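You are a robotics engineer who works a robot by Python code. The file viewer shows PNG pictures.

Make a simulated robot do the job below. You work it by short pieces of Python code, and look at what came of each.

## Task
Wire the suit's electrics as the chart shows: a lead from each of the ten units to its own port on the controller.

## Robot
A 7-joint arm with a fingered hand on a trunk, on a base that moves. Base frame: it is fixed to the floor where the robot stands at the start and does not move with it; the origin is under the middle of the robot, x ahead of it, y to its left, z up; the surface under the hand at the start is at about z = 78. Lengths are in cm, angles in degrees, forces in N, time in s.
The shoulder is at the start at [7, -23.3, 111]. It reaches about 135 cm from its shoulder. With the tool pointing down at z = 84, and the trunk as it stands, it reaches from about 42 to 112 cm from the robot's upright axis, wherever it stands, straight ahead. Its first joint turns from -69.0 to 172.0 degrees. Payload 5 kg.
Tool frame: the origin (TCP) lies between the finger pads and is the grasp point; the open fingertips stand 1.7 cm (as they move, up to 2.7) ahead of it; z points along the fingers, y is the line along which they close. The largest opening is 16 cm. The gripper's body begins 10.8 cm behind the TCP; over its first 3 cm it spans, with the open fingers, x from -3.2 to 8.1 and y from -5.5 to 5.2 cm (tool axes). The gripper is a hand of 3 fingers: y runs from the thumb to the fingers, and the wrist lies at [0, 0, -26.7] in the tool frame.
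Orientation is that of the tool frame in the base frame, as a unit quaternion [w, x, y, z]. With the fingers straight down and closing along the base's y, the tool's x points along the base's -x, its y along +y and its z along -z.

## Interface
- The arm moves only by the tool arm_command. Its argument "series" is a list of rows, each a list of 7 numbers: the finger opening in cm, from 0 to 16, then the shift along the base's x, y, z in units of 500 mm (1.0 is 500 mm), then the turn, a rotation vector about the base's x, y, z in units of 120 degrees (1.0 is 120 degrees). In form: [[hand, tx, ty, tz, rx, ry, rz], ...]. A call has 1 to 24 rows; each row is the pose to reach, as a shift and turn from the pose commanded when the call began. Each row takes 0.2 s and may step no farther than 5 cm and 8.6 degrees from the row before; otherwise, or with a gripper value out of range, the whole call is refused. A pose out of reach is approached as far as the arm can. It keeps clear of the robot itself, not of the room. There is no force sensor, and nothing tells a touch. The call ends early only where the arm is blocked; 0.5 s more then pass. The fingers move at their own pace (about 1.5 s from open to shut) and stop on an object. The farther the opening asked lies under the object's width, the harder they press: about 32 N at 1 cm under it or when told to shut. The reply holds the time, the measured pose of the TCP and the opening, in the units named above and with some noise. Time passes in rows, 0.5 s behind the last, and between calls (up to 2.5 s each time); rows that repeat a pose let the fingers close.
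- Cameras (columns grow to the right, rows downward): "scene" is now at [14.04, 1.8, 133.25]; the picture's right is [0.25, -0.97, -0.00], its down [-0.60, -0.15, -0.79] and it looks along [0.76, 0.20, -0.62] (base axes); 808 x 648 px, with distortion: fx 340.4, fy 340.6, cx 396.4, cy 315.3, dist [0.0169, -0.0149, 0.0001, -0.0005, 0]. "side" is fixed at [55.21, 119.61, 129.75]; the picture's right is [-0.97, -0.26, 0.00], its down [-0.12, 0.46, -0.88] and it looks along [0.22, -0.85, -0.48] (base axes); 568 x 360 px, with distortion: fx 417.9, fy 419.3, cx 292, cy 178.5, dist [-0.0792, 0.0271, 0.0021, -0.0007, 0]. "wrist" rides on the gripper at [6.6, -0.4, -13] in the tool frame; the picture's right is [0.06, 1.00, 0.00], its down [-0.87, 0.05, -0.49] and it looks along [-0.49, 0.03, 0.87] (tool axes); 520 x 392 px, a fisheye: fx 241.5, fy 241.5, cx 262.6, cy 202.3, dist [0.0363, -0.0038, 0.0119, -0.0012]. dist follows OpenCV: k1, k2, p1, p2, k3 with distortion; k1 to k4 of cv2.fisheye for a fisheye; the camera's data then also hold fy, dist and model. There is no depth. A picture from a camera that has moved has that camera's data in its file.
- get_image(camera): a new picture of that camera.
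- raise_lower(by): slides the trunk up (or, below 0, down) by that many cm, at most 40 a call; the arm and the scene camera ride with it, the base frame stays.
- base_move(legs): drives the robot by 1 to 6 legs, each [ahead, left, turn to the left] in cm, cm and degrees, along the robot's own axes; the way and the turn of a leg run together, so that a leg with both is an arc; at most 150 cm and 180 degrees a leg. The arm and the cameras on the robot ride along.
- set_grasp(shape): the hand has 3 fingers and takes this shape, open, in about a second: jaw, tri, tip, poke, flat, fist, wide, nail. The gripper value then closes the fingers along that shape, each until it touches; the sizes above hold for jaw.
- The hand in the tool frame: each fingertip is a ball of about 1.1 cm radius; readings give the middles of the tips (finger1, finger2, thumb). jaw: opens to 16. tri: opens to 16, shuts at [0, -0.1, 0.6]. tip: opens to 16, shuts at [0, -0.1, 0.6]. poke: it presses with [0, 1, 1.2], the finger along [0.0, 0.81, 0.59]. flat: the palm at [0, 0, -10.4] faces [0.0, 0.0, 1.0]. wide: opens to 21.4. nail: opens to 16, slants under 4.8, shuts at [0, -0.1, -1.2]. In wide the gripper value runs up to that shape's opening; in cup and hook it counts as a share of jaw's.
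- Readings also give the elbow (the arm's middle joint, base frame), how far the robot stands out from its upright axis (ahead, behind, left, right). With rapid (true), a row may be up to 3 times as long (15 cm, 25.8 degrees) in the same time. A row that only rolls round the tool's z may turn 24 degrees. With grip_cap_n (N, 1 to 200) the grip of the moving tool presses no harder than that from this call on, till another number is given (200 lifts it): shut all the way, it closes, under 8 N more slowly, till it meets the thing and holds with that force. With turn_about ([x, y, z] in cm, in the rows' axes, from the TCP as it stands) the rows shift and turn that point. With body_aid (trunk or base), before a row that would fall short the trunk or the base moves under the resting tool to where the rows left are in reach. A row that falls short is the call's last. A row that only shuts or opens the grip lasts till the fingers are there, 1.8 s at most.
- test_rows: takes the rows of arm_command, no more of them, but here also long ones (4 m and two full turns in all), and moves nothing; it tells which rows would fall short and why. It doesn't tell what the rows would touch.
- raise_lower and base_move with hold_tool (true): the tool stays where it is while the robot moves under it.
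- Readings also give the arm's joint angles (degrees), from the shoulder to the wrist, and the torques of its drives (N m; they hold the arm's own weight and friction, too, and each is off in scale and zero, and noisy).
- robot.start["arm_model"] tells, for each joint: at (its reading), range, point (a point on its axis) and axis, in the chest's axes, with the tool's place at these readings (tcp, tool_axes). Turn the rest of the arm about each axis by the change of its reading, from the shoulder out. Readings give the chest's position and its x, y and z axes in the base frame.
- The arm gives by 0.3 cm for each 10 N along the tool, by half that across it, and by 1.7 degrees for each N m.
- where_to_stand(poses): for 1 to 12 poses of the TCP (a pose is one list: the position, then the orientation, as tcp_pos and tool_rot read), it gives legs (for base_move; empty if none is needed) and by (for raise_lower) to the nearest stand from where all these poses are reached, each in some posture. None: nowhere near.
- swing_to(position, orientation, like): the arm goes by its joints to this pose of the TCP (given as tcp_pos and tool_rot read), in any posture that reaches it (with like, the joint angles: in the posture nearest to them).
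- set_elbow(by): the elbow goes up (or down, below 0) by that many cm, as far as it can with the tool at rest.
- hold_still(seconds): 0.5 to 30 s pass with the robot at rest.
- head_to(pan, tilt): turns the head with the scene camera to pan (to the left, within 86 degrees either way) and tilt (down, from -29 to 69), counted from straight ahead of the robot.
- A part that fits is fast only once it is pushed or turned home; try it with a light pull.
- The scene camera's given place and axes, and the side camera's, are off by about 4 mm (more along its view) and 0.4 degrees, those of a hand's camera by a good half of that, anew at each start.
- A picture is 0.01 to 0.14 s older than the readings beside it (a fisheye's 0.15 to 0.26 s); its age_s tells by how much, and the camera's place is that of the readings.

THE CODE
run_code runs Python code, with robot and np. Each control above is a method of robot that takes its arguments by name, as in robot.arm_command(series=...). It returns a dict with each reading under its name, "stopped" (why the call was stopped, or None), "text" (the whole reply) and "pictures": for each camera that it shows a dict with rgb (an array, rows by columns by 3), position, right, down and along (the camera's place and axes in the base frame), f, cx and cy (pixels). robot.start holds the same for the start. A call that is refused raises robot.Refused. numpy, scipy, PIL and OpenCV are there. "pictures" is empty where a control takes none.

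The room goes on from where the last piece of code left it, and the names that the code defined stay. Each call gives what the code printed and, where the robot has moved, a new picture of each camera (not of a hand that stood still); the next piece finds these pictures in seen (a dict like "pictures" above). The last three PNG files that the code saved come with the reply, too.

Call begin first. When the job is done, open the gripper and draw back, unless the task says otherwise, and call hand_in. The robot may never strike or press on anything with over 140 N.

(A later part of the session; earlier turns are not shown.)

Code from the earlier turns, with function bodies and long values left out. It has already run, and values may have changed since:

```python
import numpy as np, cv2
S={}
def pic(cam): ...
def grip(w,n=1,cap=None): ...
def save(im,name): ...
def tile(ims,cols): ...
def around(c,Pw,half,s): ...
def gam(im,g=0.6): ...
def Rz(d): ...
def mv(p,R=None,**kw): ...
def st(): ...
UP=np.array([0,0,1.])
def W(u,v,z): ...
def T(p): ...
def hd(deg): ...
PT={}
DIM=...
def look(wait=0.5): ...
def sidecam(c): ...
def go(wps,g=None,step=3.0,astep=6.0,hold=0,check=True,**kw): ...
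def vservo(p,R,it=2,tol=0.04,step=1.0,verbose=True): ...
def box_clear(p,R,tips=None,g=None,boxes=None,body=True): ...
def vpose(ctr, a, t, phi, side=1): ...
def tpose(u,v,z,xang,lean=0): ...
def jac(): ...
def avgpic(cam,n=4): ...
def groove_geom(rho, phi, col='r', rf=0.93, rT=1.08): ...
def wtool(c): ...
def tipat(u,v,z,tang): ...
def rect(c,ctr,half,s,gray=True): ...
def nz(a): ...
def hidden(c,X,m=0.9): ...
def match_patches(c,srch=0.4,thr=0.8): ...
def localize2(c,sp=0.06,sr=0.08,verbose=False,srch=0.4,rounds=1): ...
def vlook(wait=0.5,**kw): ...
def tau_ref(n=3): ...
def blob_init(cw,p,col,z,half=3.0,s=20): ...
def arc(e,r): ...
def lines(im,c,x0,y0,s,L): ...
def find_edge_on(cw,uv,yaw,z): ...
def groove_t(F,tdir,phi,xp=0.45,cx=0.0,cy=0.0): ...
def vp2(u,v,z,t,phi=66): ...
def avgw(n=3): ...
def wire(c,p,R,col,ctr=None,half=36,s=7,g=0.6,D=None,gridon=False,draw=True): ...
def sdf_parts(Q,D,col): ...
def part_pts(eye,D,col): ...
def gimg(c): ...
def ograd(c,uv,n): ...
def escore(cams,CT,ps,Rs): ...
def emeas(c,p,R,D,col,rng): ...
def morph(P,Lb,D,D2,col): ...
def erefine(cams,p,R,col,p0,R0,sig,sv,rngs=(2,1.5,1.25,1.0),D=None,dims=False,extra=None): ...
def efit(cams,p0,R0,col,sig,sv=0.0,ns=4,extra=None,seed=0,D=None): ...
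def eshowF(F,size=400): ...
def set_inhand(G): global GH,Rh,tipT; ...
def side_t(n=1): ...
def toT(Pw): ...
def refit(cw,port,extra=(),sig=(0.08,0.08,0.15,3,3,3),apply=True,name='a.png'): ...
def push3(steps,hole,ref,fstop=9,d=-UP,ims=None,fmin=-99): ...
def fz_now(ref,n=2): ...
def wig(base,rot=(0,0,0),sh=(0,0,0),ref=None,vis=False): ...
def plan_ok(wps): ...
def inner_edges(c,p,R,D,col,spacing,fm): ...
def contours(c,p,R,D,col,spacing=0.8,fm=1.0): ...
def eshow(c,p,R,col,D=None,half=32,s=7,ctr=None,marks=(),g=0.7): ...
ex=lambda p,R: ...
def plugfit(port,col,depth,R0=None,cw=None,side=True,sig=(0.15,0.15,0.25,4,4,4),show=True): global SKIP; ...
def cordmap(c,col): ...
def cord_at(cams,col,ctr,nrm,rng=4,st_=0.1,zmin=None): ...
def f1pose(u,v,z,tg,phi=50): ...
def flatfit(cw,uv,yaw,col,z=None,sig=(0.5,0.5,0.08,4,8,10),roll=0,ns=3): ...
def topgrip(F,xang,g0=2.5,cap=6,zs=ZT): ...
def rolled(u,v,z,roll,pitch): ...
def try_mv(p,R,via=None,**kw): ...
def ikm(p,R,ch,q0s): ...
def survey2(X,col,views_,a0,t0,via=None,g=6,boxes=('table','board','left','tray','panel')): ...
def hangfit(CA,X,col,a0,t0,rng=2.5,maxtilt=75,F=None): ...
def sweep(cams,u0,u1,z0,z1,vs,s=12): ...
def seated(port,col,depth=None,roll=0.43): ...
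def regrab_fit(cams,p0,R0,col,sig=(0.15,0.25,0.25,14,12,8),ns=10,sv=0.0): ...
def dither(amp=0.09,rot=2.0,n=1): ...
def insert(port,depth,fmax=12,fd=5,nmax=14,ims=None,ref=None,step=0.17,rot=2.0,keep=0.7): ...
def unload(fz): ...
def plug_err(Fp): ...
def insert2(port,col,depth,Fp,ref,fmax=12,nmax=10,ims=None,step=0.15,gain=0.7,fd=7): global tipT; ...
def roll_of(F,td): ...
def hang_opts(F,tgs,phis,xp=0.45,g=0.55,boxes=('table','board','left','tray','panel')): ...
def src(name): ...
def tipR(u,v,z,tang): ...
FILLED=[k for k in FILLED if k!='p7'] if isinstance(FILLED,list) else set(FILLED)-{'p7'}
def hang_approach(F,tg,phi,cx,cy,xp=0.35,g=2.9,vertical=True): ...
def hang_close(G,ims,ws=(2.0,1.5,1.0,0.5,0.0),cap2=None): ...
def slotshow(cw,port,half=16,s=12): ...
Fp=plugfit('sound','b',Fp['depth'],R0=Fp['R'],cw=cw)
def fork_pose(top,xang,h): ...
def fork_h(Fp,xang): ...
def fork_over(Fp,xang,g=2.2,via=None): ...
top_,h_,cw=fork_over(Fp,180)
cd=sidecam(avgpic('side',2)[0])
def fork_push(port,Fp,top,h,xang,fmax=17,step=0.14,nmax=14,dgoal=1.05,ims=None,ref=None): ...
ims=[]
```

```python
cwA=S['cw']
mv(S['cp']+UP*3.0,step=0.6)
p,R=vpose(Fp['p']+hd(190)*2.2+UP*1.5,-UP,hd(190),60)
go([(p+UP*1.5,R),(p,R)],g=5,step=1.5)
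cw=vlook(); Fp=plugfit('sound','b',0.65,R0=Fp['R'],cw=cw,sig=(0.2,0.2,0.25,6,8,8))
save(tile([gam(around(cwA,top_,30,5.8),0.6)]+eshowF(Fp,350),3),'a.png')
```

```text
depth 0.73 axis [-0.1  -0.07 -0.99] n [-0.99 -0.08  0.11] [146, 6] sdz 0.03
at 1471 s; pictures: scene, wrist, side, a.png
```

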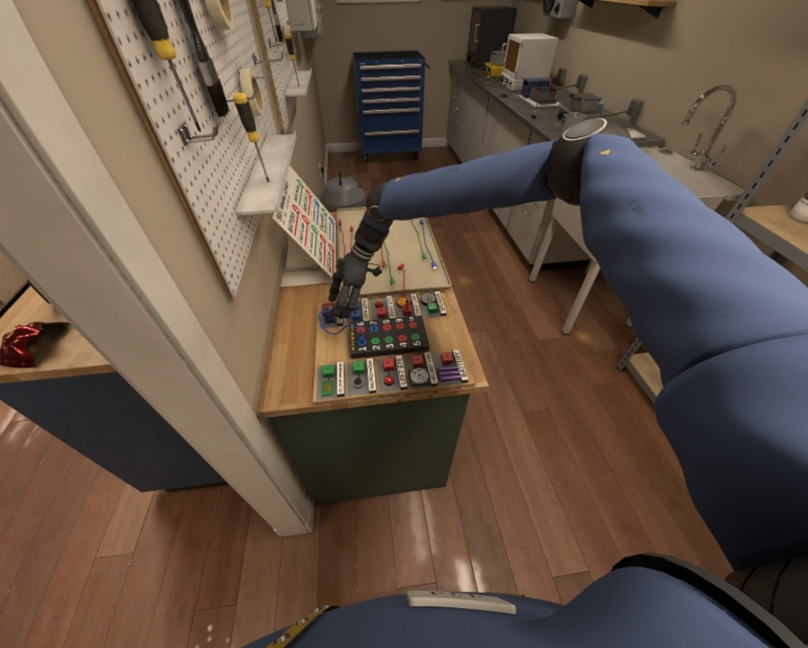

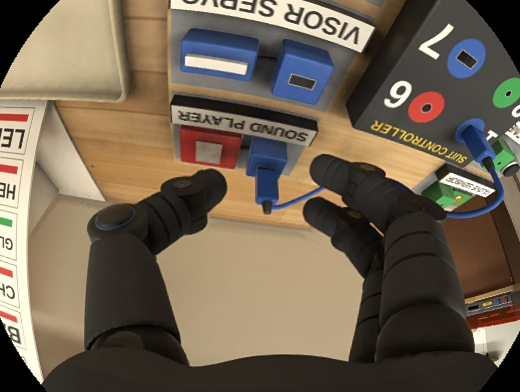

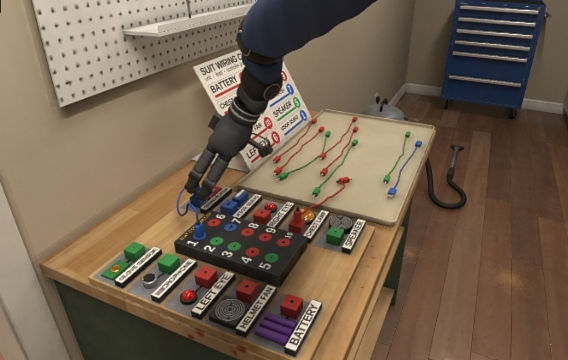

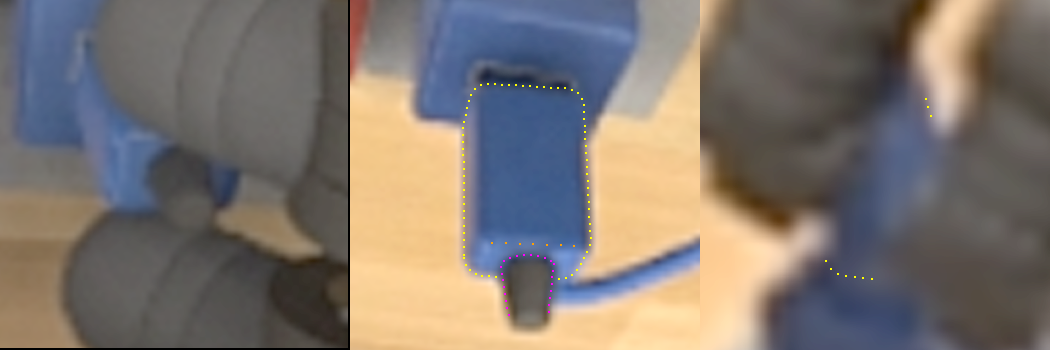

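```python
CC=np.array([0,0.3,1.18])
def collet_pose(top,xang,h,cc=None):
    R=tpose(0,0,0,xang)[1]; return np.array(top)+UP*h-R@(CC if cc is None else cc),R
top_=Fp['p']-Fp['R'][:,0]*DIM['b']['L']/2
mv(S['cp']+UP*4+hd(180)*2)
go([tpose(81,66,93,140),collet_pose(top_,90,3.5)],g=0,step=2,grip_cap_n=30)
print(box_clear(*collet_pose(top_,90,0),g=0,boxes=('shelf','wall')))
cw=vservo(*collet_pose(top_,90,1.6),it=1); Fp=plugfit('sound','b',0.7,R0=Fp['R'],cw=cw,sig=(0.15,0.15,0.15,4,4,4))
top_=Fp['p']-Fp['R'][:,0]*DIM['b']['L']/2
cw=vservo(*collet_pose(top_,90,0.45),it=2); print(S['tips'])
cd=sidecam(avgpic('side',2)[0])
save(tile(eshowF(Fp,360)+[gam(around(cw,top_,30,6),0.6),gam(around(cd,top_,18,10),0.7)],2),'a.png')
```

```text
{'shelf': 1.74, 'wall': 11.02}
  vservo [-0.02  0.01 -0.03] [-0.5  0.2 -0.2] 46
  depth 0.58 axis [-0.11 -0.05 -0.99] n [-0.99 -0.08  0.11] [0, 42] sdz 0.09
  vservo [-0.02 -0.03 -0.07] [-0.53  0.17 -0.19] 44
  vservo [ 0.06 -0.02  0.02] [-0.51  0.19 -0.19] 40
  vservo [ 0.04 -0.    0.02] [-0.5   0.18 -0.2 ] 40
[[ 1.44  0.45  0.59]
 [-1.55  0.31  0.62]
 [ 0.08 -0.8   0.41]]
at 1482 s; pictures: scene, wrist, side, a.png
```

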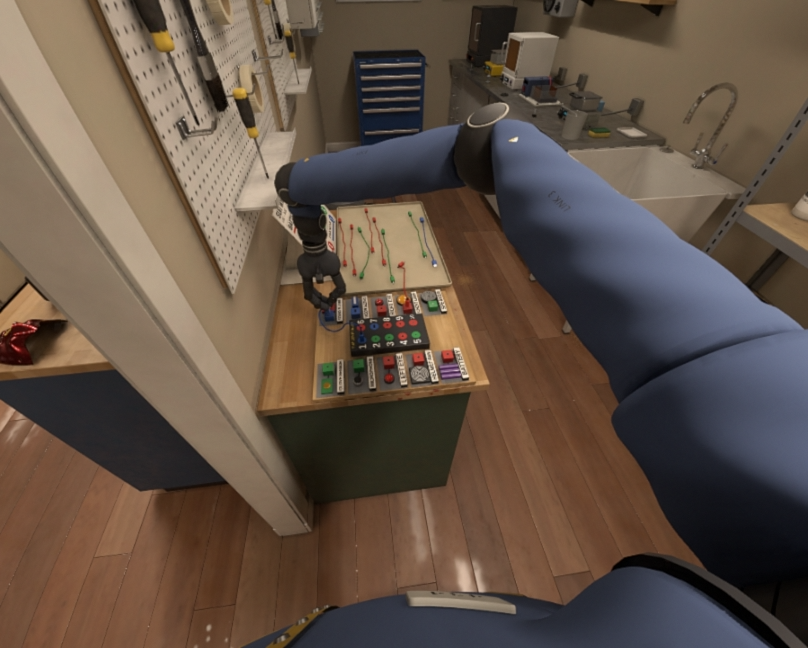

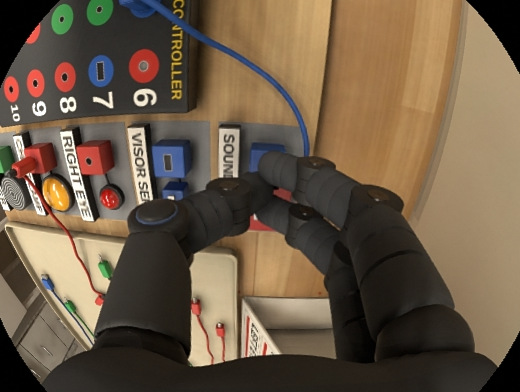

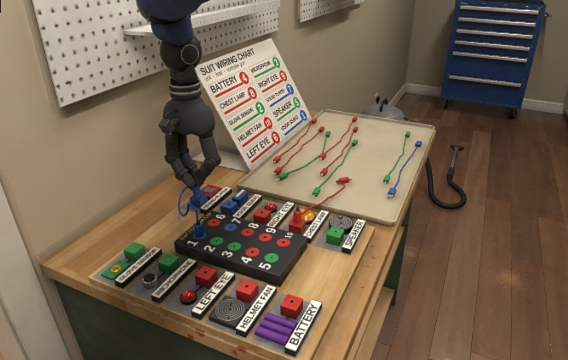

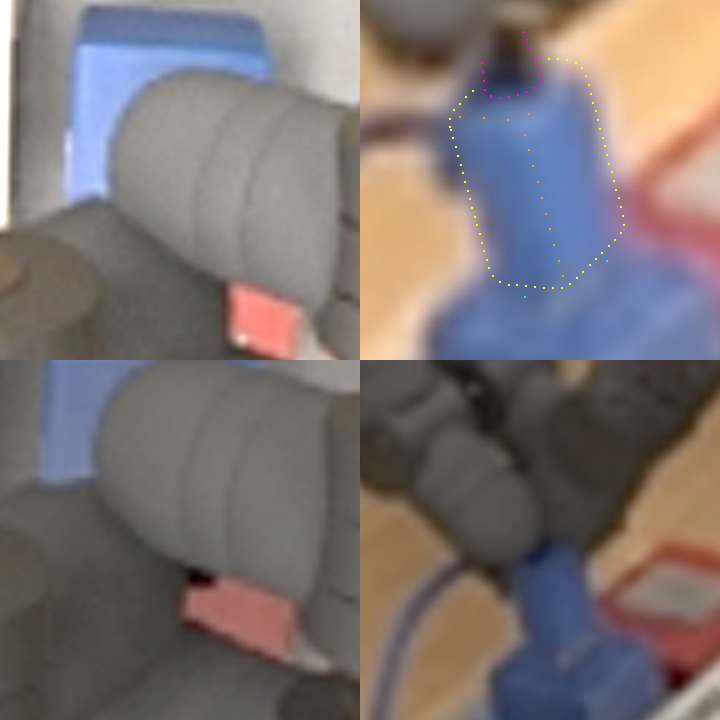

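```python
mv(S['cp']+UP*0.5); grip(0.6,2); grip(0.1,3); cw=vlook(); print(S['tips'])
def collet_c(col,xrel=0):
    # point of the tool where the plug's top rim meets all three tips; xrel = angle of the wide side from tool x
    D=DIM[col]; hw,hh=D['w']/2,D['h']/2; Q=Rz(xrel)[:2,:2]; best=None; r=np.array([0.93,0.93,1.08])
    for cx in np.arange(-.2,.21,.02):
        for cy in np.arange(-.3,1.0,.02):
            q=(S['tips'][:,:2]-[cx,cy])@Q; d=np.linalg.norm(np.maximum(np.abs(q)-[hw,hh],0),axis=1); z=S['tips'][:,2]+np.sqrt(np.maximum(r**2-d**2,0))-3*np.maximum(d-r,0)
            if best is None or z.max()<best[0]: best=(z.max(),cx,cy,z)
    return np.array([best[1],best[2],best[0]])
CC=collet_c('b'); print(CC)
def collet_push(port,col,top,xang,fmax=17,step=0.14,nmax=14,dmax=1.35,ims=None,ref=None,dith=6):
    D=DIM[col]; hole=W(*PT[port]); ref=tau_ref(2) if ref is None else ref; S['ref']=ref; log=[]; tgt=np.array(top); fz=0; d=-1
    for k in range(nmax):
        tc=S['vp']+S['vR']@CC
        if fz>1.5: tgt=tgt+np.clip(hole-tgt,-0.12,0.12)
        lat=0.7*(tgt-tc)*[1,1,0]; J=jac()
        mv(S['cp']-UP*step*(0.5 if (fz>1.5 and np.linalg.norm((hole-tgt)[:2])>0.05) else 1)+lat); taus=[S['r']['joint torques']]; cw=vlook(); taus.append(S['r']['joint torques']); fz=float(-(J[2]@(np.mean(taus,0)-ref))/(J[2]@J[2]))
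        tc=S['vp']+S['vR']@CC; d=D['L']+D['tip']-(tc[2]-hole[2]); log.append((d,fz)); S['cw']=cw
        print('  d %.2f F %.1f'%(d,fz),T(tc-hole)[:2],S['tips'][:,1],S['tips'][:,2])
        if ims is not None: ims.append(gam(around(sidecam(pic('side')),hole+UP*1.5,18,6),0.7))
        if fz>fmax or d>dmax: break
    return log
cw=vservo(*collet_pose(top_,90,0.35),it=1)
ims=[]; log=collet_push('sound','b',top_,90,ims=ims)
save(tile(ims,5),'a.png')
```

```text
[[ 1.52  0.44  0.35]
 [-1.49  0.32  0.35]
 [-0.06 -0.33  0.24]]
[-0.08  0.98  1.05]
  vservo [-0.1  -0.    0.05] [-0.51  0.17 -0.2 ] 43
  vservo [-0.03  0.02 -0.01] [-0.51  0.18 -0.21] 43
  d 0.35 F 0.5 [0.27 0.13] [ 0.44  0.33 -0.33] [0.35 0.44 0.24]
  d 0.50 F -0.3 [0.29 0.09] [ 0.44  0.33 -0.33] [0.35 0.44 0.24]
  d 0.57 F 1.8 [0.23 0.16] [ 0.3   0.33 -0.33] [0.34 0.44 0.24]
  d 0.59 F 3.5 [0.26 0.15] [ 0.3   0.33 -0.33] [0.34 0.44 0.24]
  d 0.61 F 2.7 [0.16 0.09] [ 0.3   0.33 -0.33] [0.34 0.44 0.24]
  d 0.67 F 5.8 [0.09 0.01] [ 0.3   0.33 -0.33] [0.34 0.44 0.24]
  d 0.79 F 6.4 [0. 0.] [ 0.3   0.33 -0.33] [0.34 0.44 0.24]
  d 0.86 F 7.9 [ 0.04 -0.  ] [ 0.3   0.33 -0.33] [0.34 0.44 0.24]
  d 1.06 F 7.7 [-0.03 -0.1 ] [ 0.01  0.33 -0.33] [0.35 0.44 0.24]
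  d 1.07 F 11.1 [ 0.01 -0.08] [-0.09  0.33 -0.33] [0.22 0.44 0.24]
  d 1.11 F 13.2 [-0.02 -0.08] [-0.09  0.33 -0.33] [0.22 0.44 0.24]
  d 1.14 F 15.7 [-0.02 -0.1 ] [-0.09  0.33 -0.61] [0.4  0.44 0.31]
  d 1.15 F 17.5 [-0.   -0.07] [-0.09  0.19 -0.61] [0.4  0.35 0.31]
at 1501 s; pictures: scene, wrist, side, a.png
```

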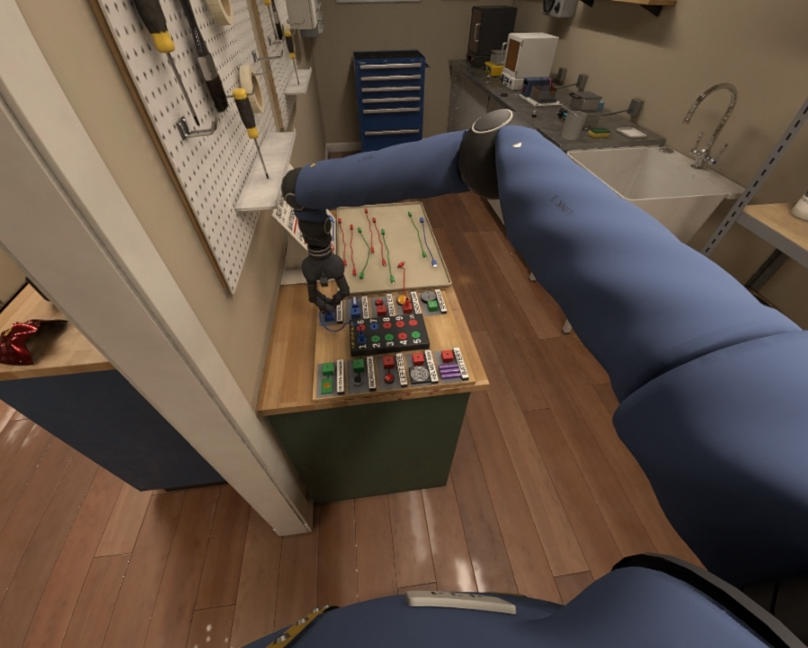

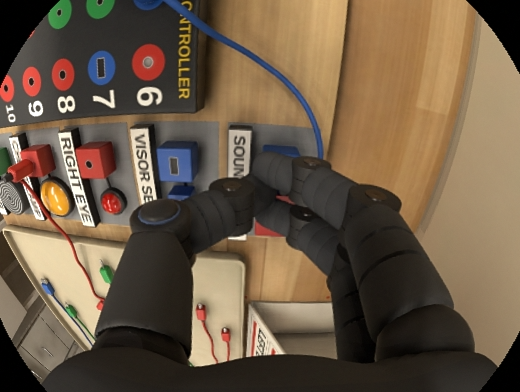

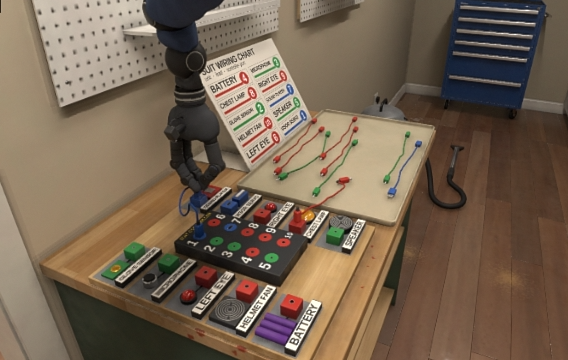

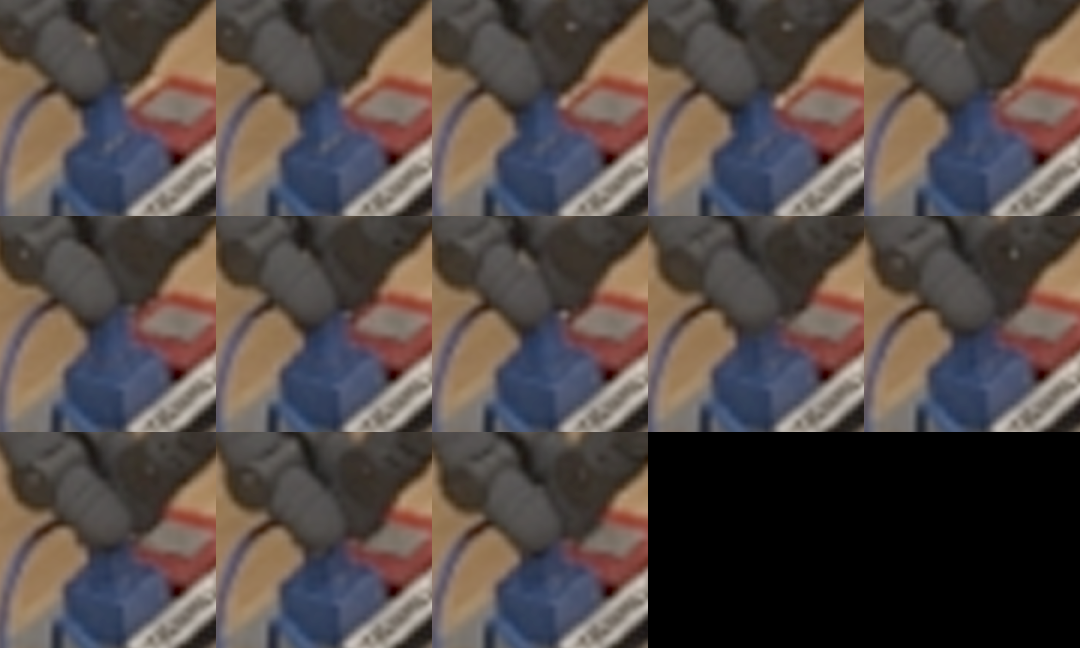

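```python
mv(S['cp']+UP*3.5,step=0.7)
p,R=vpose(W(*PT['sound'])+UP*1.3+hd(180)*2.5+UP*1.5,-UP,hd(180),58)
go([tpose(81,66,92,140),(p+UP*2,R),(p,R)],g=6,step=1.5)
cw=vlook(); Fp=plugfit('sound','b',0.9,cw=cw,sig=(0.1,0.1,0.2,4,4,4))
save(tile(eshowF(Fp,400)+[gam(around(avgw(2),Fp['p'],28,7),0.6)],3),'a.png')
```

```text
depth 0.94 axis [-0.03 -0.02 -1.  ] n [ 1.    0.07 -0.03] [123, 0] sdz 0.04
at 1509 s; pictures: scene, wrist, side, a.png
```

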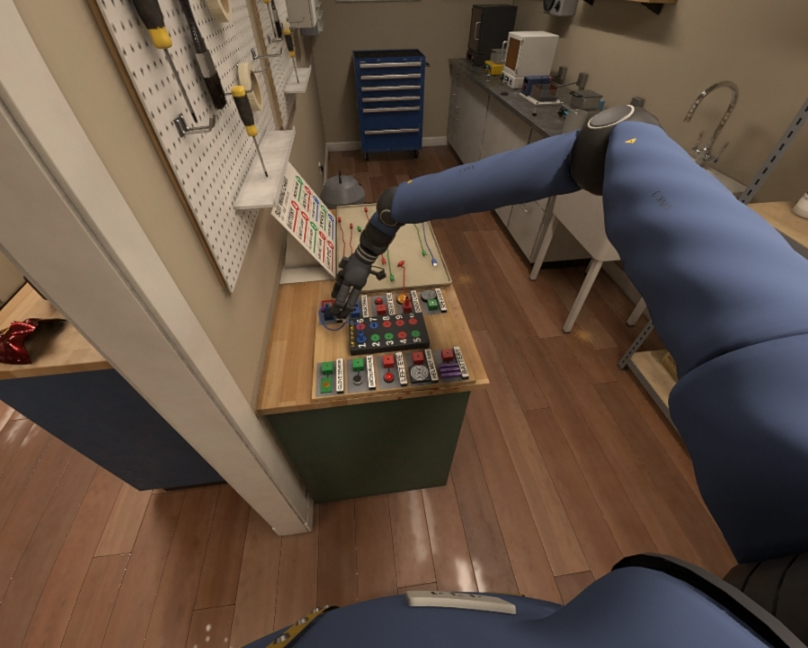

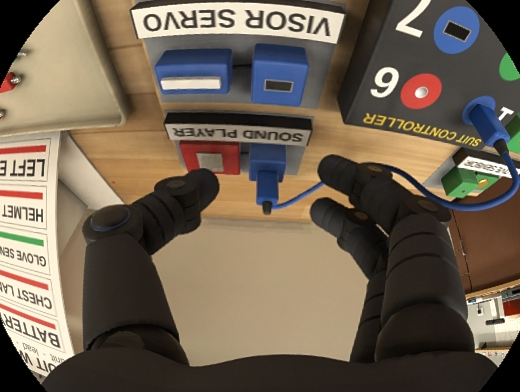

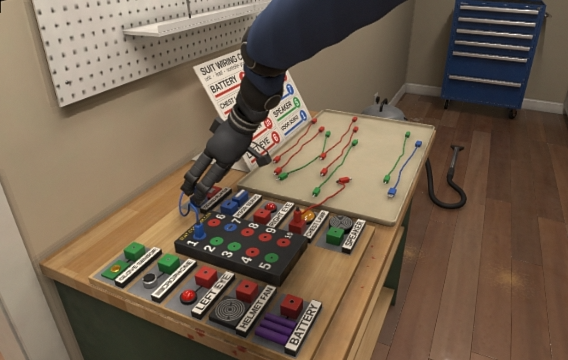

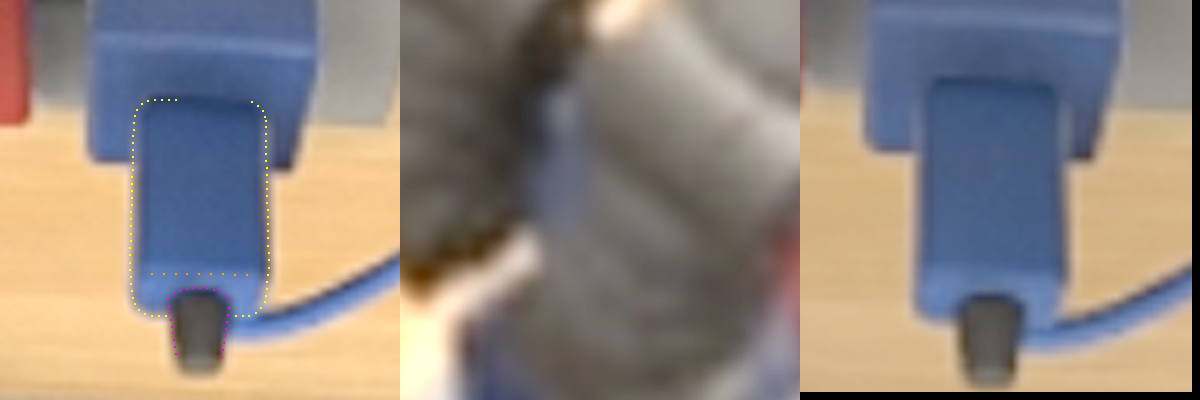

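```python
FILLED=set(FILLED)|{'sound'}
tg=215;phi=63
Fb=seated('p1','b',0.86)
mv(S['cp']+UP*5+hd(180)*3)
p,R=groove_t(Fb,hd(tg),phi,xp=0.5,cx=0.1,cy=0.38)
go([(p+hd(tg)*5+UP*6,R)],g=4,step=2)
cw=vservo(p+hd(tg)*2.5+UP*1.2,R,it=0); Fb=plugfit('p1','b',0.86,cw=cw,sig=(0.1,0.1,0.15,3,3,3))
rr=roll_of(Fb,hd(tg)); cx,cy,yf,yt=groove_geom(rr,phi,'b'); print(rr,cx,cy,yf,yt)
p,R=groove_t(Fb,hd(tg),phi,xp=0.5,cx=cx,cy=cy); print(box_clear(p,R,g=3,boxes=('ctl',)))
grip(3.0); cw=vservo(p,R,it=2,step=0.6)
ct=wtool(cw); G=regrab_fit([ct],S['vR'].T@(Fb['p']-S['vp']),S['vR'].T@Fb['R'],'b',sig=(0.08,0.08,0.08,3,3,3),ns=2)
ims=[eshow(ct,G['p'],G['R'],'b',half=45,s=3.3,ctr=(271,185))]
G=hang_close(G,ims,ws=(1.9,1.3,0.7,0.0))
```

```text
vservo [ 0.16  0.09 -0.  ] [-0.06  0.1  -0.05] 60
  depth 0.88 axis [-0.01  0.01 -1.  ] n [ 1.   -0.06 -0.01] [166, 39] sdz 0.03
38.19856960158705 0.1800000000000005 0.4749999999999999 1.4749999999999999 -1.575
{'ctl': 0.15}
  vservo [-0.    0.01 -0.09] [-0.13 -0.26 -0.1 ] 41
  vservo [-0.03  0.03 -0.09] [-0.15 -0.35 -0.1 ] 43
  vservo [-0.01  0.05 -0.14] [-0.17 -0.44 -0.14] 43
 in hand [0.4  0.5  1.07] a [ 0.43 -0.02  0.9 ] w [-0.62  0.73  0.31] [179] rms 0.22 [(np.float64(128.5), 0.0, 0.0), (np.float64(128.5), 0.0, 0.3)]
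1.9 [ 2.09  2.04 -2.12]
1.3 [ 2.09  1.73 -1.72]
0.7 [ 2.09  1.73 -1.72]
0.0 [ 2.09  1.73 -1.72]
[ 2.09  1.73 -1.72]
 in hand [0.44 0.42 0.92] a [ 0.44 -0.01  0.9 ] w [-0.59  0.75  0.3 ] [172] rms 0.22 [(np.float64(124.1), 0.0, 0.0), (np.float64(124.0), 0.01, 0.7), (np.float64(123.7), 0.03, 1.7), (np.float64(123.7), 0.02, 0.9), (np.float64(123.1), 0.04, 2.7)]
at 1541 s; pictures: scene, wrist, side, a.png
```

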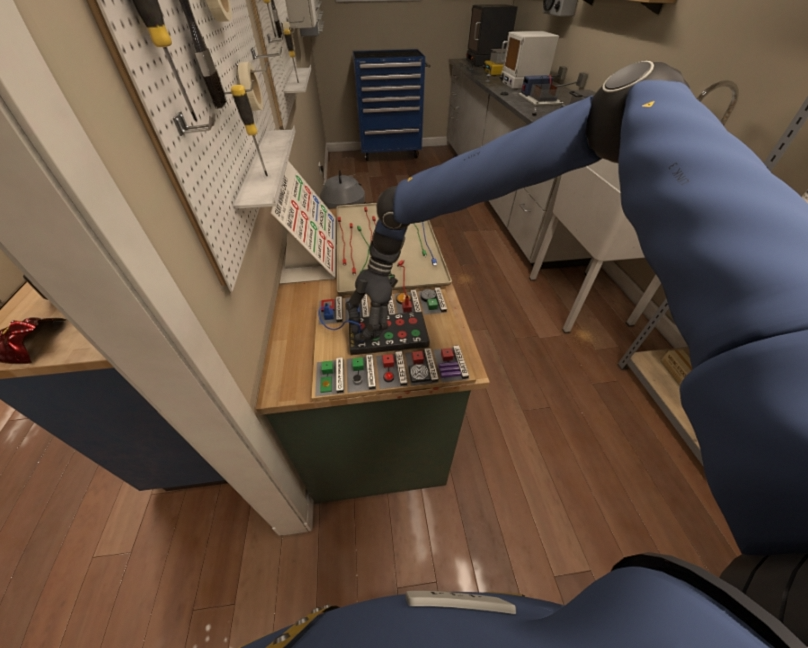

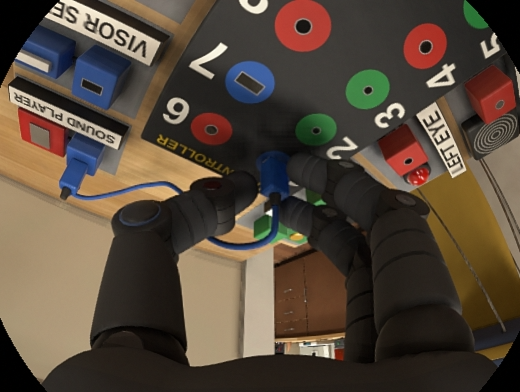

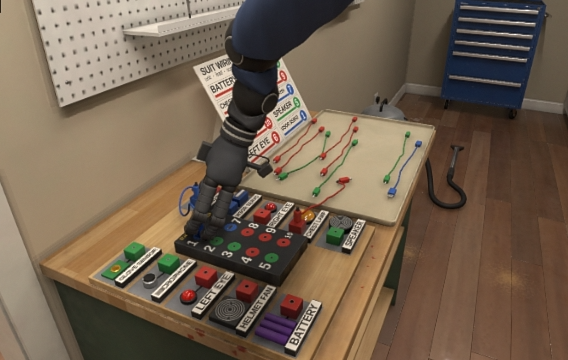

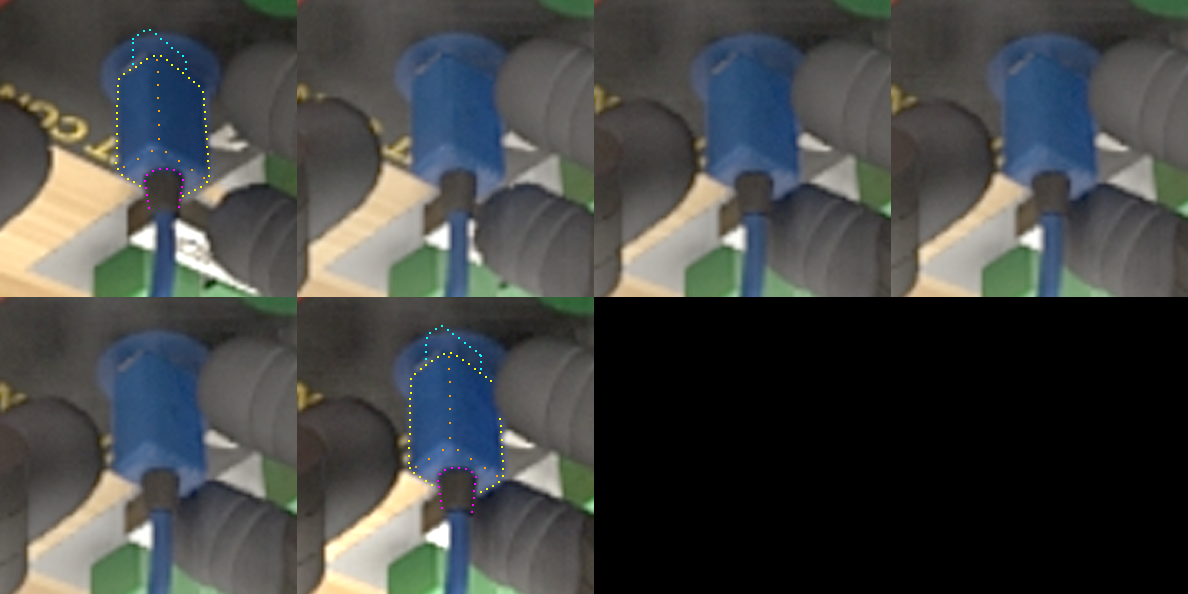

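```python
mv(S['cp']+UP*0.5); grip(2.9,2); cw=vlook(); S['off']=S['cp']-S['vp']
phi=68; cx,cy,yf,yt=groove_geom(rr,phi,'b'); print(cx,cy,yf,yt)
p,R=groove_t(Fb,hd(tg),phi,xp=0.65,cx=cx-0.05,cy=cy-0.1); print(box_clear(p,R,g=3,boxes=('ctl',)))
cw=vservo(p,R,it=1,step=0.6)
ct=wtool(cw); G=regrab_fit([ct],S['vR'].T@(Fb['p']-S['vp']),S['vR'].T@Fb['R'],'b',sig=(0.08,0.08,0.08,3,3,3),ns=2)
ims=[eshow(ct,G['p'],G['R'],'b',half=45,s=3.3,ctr=(271,185))]
G=hang_close(G,ims,ws=(1.9,1.3,0.7,0.0))
```

```text
0.1800000000000005 0.5099999999999998 1.44 -1.54
{'ctl': 0.42}
  vservo [0.06 0.03 0.01] [-0.04  0.24  0.04] 43
  vservo [-0.02 -0.02  0.04] [-0.05  0.23  0.03] 42
 in hand [0.36 0.42 1.08] a [ 0.36 -0.01  0.93] w [-0.61  0.75  0.24] [189] rms 0.23 [(np.float64(128.0), 0.0, 0.0), (np.float64(128.0), 0.0, 0.1)]
1.9 [ 1.95  1.95 -2.23]
1.3 [ 1.76  1.75 -1.93]
0.7 [ 1.42  1.5  -1.47]
0.0 [ 1.42  1.5  -1.47]
[ 1.42  1.5  -1.47]
 in hand [0.42 0.43 0.84] a [ 0.35 -0.04  0.93] w [-0.69  0.67  0.29] [147] rms 0.23 [(np.float64(95.9), 0.0, 0.0), (np.float64(95.9), 0.0, 0.0), (np.float64(95.9), 0.0, 0.1), (np.float64(95.9), 0.0, 0.1), (np.float64(95.7), 0.01, 0.1)]
at 1554 s; pictures: scene, wrist, side, a.png
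```

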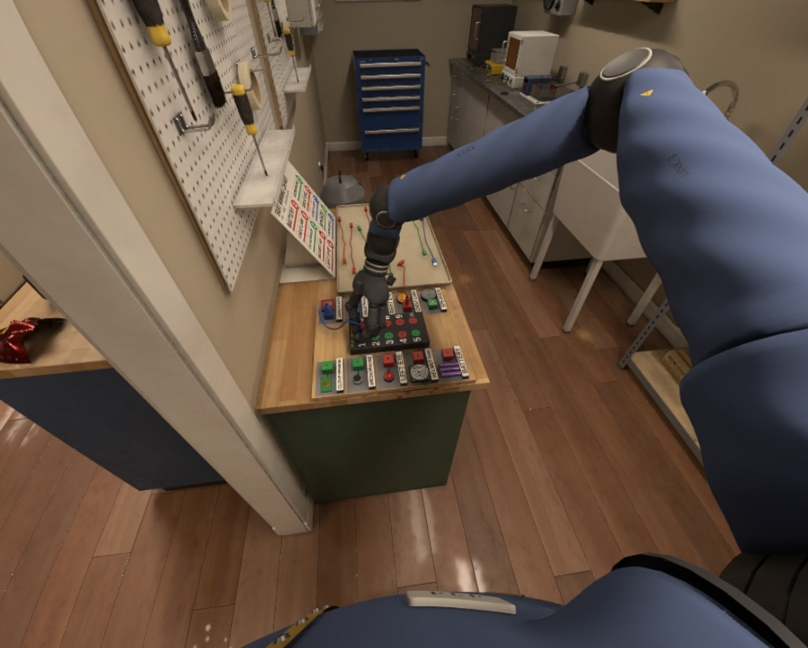

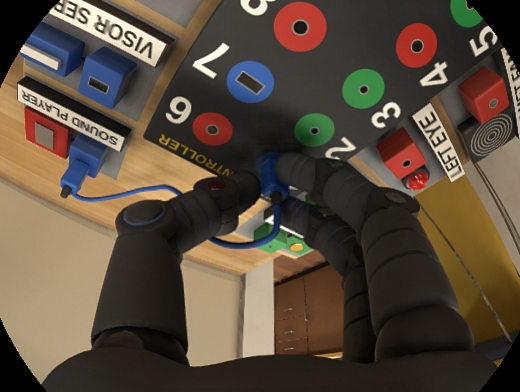

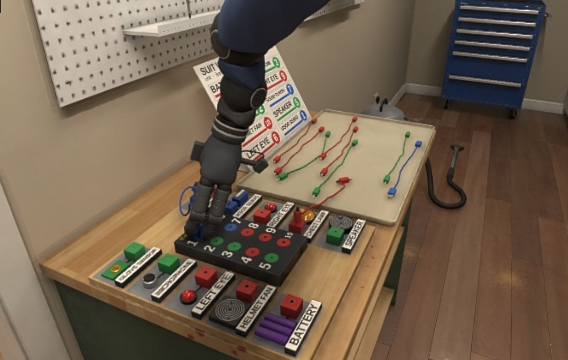

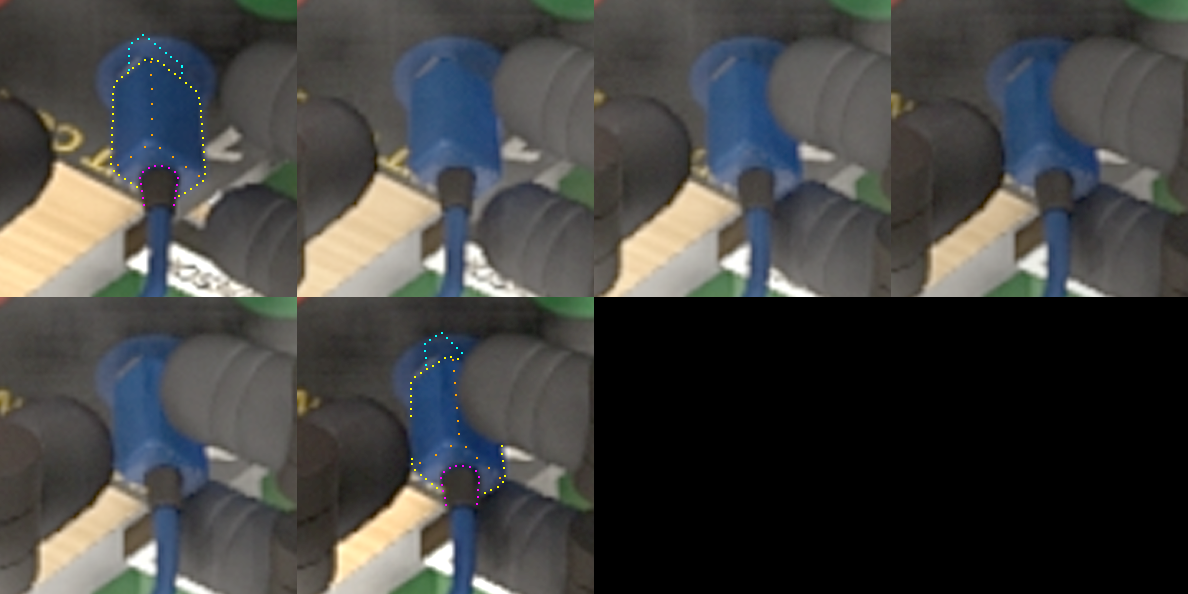

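```python
grip(0,3,cap=15); ref=tau_ref(2); print(S['tips'][:,1])
for k in range(6):
    mv(S['cp']+UP*0.3); f_=fz_now(ref,1); print(round(f_,1),end=' ')
grip(0,2,cap=10)
mv(S['cp']+UP*0.5); cw=vlook(); print(S['tips'][:,1])
set_inhand(G); G=refit(cw,'p1',sig=(0.15,0.15,0.25,8,6,6))
```

```text
[ 1.42  1.5  -1.47]
-6.6 -5.8 2.1 -0.5 1.4 -3.5 [ 0.85  0.49 -0.56]
 tipT [1.2  0.34 2.91] axis [ 0.35 -0.04  0.93] t [ 0.69 -0.67 -0.29]
 fit [0.51 0.6  0.75] [0.25 0.01 0.97] [26, 19] rms 0.18 [0.03 0.02 0.06 5.71 0.97 1.3 ] [(np.float64(33.4), 0.0, 0.0), (np.float64(32.3), 0.02, 3.0)] dv [-0.   -0.   -0.01]
 tipT [1.07 0.63 2.89] axis [0.25 0.01 0.97] t [ 0.8  -0.56 -0.2 ]
at 1565 s; pictures: scene, wrist, side, a.png
```

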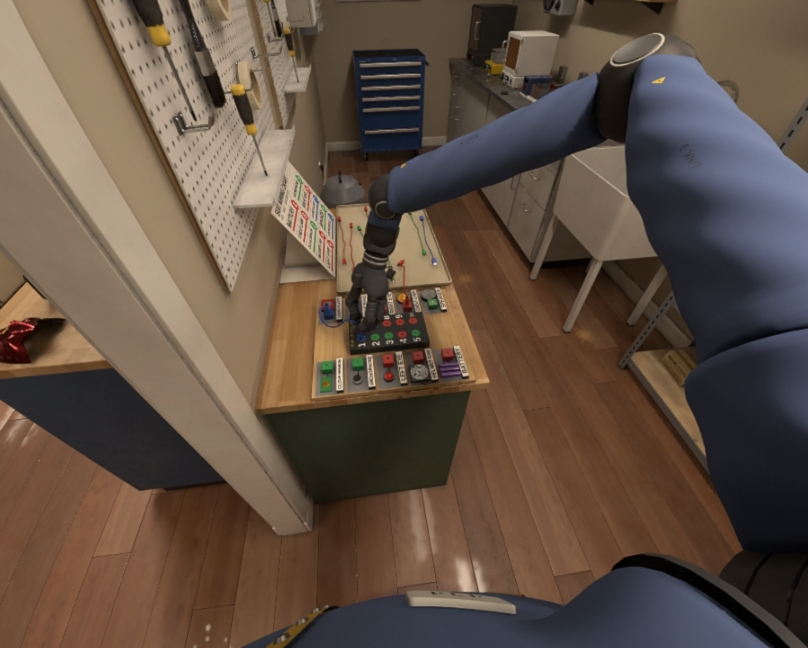

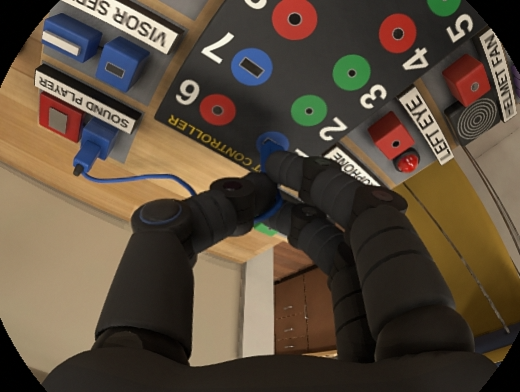

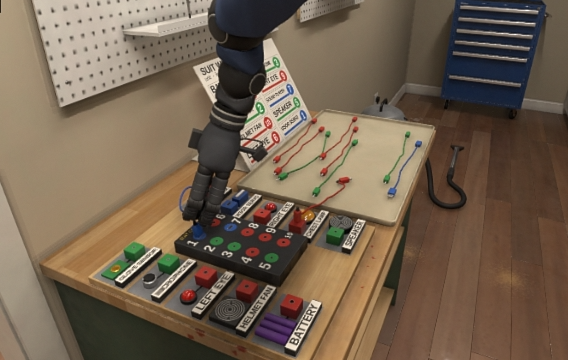

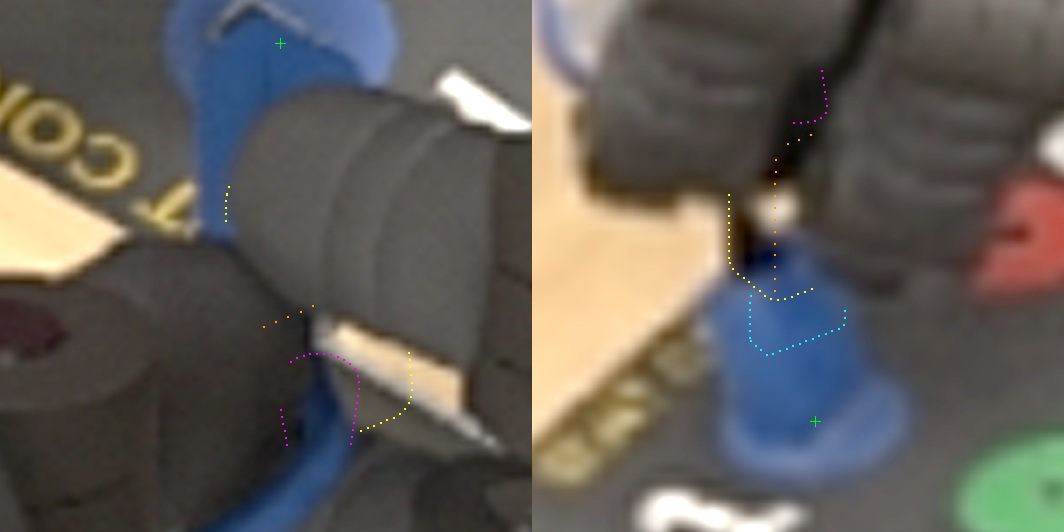

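```python
grip(1.5,1); grip(3.0,2); cw=vlook(); S['off']=S['cp']-S['vp']
Fb=plugfit('p1','b',0.86,cw=cw,sig=(0.1,0.1,0.15,3,3,3))
phi=76; rr=roll_of(Fb,hd(tg)); cx,cy,yf,yt=groove_geom(rr,phi,'b'); print(rr,cx,cy,yf,yt)
p,R=groove_t(Fb,hd(tg),phi,xp=0.3,cx=cx-0.05,cy=cy-0.1); print(box_clear(p,R,g=3,boxes=('ctl',)))
mv(p+UP*1.5+S['off'],R); cw=vservo(p,R,it=1,step=0.6)
ct=wtool(cw); G=regrab_fit([ct],S['vR'].T@(Fb['p']-S['vp']),S['vR'].T@Fb['R'],'b',sig=(0.08,0.08,0.08,3,3,3),ns=2)
ims=[eshow(ct,G['p'],G['R'],'b',half=45,s=3.3,ctr=(271,185))]
G=hang_close(G,ims,ws=(1.9,1.3,0.7,0.0),cap2=22)
```

```text
depth 0.79 axis [-0.06 -0.12 -0.99] n [ 1.   -0.02 -0.06] [169, 34] sdz 0.03
35.66277115253098 0.2000000000000005 0.5399999999999998 1.41 -1.51
{'ctl': 0.34}
  vservo [ 0.03  0.09 -0.1 ] [-0.04  0.01 -0.26] 55
  vservo [-0.    0.01  0.03] [-0.05 -0.   -0.26] 53
 in hand [0.21 0.47 0.69] a [0.22 0.01 0.97] w [-0.57  0.81  0.12] [186] rms 0.25 [(np.float64(121.0), 0.0, 0.0), (np.float64(120.9), 0.0, 0.2)]
1.9 [ 2.06  2.02 -2.14]
1.3 [ 1.72  1.73 -1.73]
0.7 [ 1.37  1.42 -1.56]
0.0 [ 1.23  1.42 -1.48]
[ 1.23  0.89 -1.14]
 in hand [0.25 0.63 0.59] a [ 0.1  -0.09  0.99] w [-0.6   0.79  0.13] [122] rms 0.22 [(np.float64(81.0), 0.0, 0.0), (np.float64(80.9), 0.0, 0.0), (np.float64(80.9), 0.0, 0.0), (np.float64(80.9), 0.0, 0.1), (np.float64(74.6), 0.27, 7.9)]
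at 1578 s; pictures: scene, wrist, side, a.png
```

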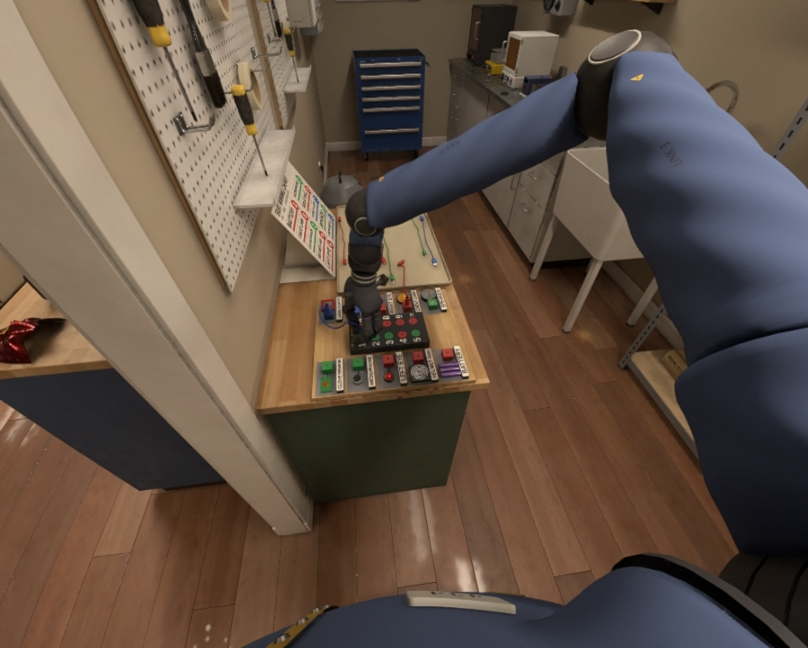

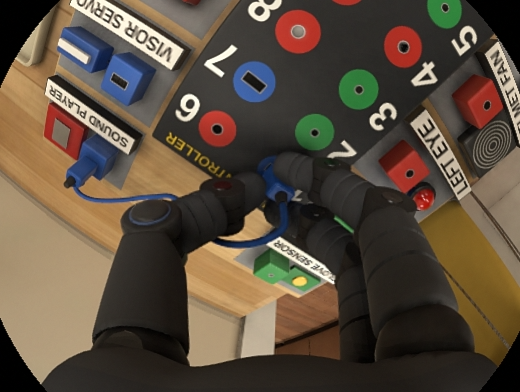

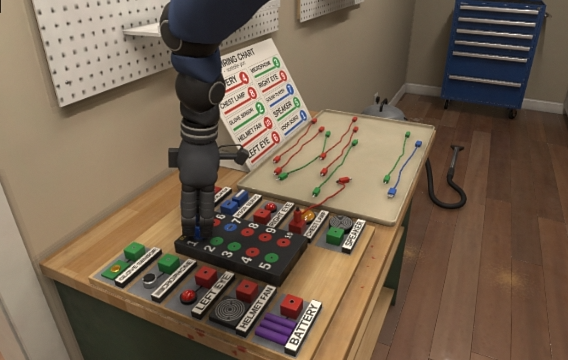

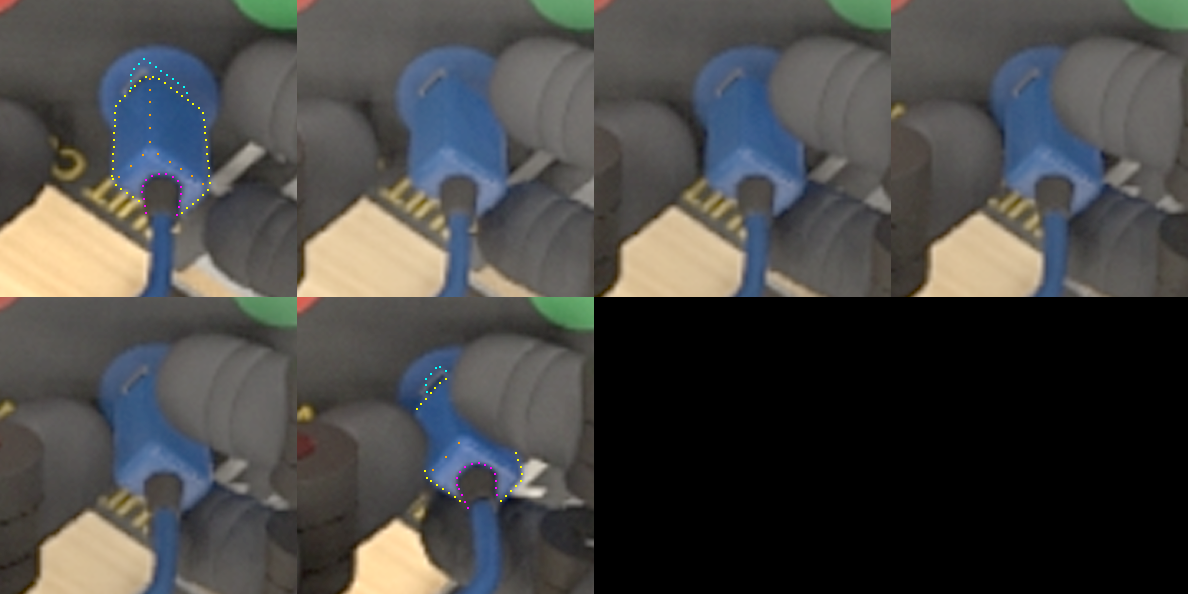

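```python
grip(1.0,1,cap=5); grip(2.0); grip(4.0,2)
mv(S['cp']+UP*2+hd(215)*2.5,step=1); mv(S['cp']+UP*6+hd(215)*2)
tg=90.43; phi=66; Fb=seated('p1','b',0.8)
p,R=groove_t(Fb,hd(tg),phi,xp=0.5,cx=0,cy=0.2)
go([vp2(71,80,94,150),(p+hd(tg)*4.5+UP*6,R)],g=4,step=2)
cw=vservo(p+hd(tg)*2.5+UP*1.2,R,it=0); Fb=plugfit('p1','b',0.8,cw=cw,sig=(0.15,0.15,0.15,5,7,7))
rr=roll_of(Fb,hd(tg)); cx,cy,yf,yt=groove_geom(rr,phi,'b'); print(rr,cx,cy,yf,yt)
save(tile(eshowF(Fb,350),2),'a.png'); st()
```

```text
vservo [-0.07 -0.11  0.1 ] [ 0.11 -0.02  0.06] 51
  depth 0.92 axis [ 0.06 -0.05 -1.  ] n [1.   0.01 0.06] [146, 20] sdz 0.04
89.92430466107055 3.3306690738754696e-16 0.12999999999999995 1.45 -1.55
t 1589.7 p [88.38 65.64 85.85] err [-0.02  0.22 -0.2 ] [-0.15 -0.    0.04] q [  97.8   18.5 -116.4  112.8  -66.2  -26.5   92.3] g 3.91
at 1590 s; pictures: scene, wrist, side, a.png
```

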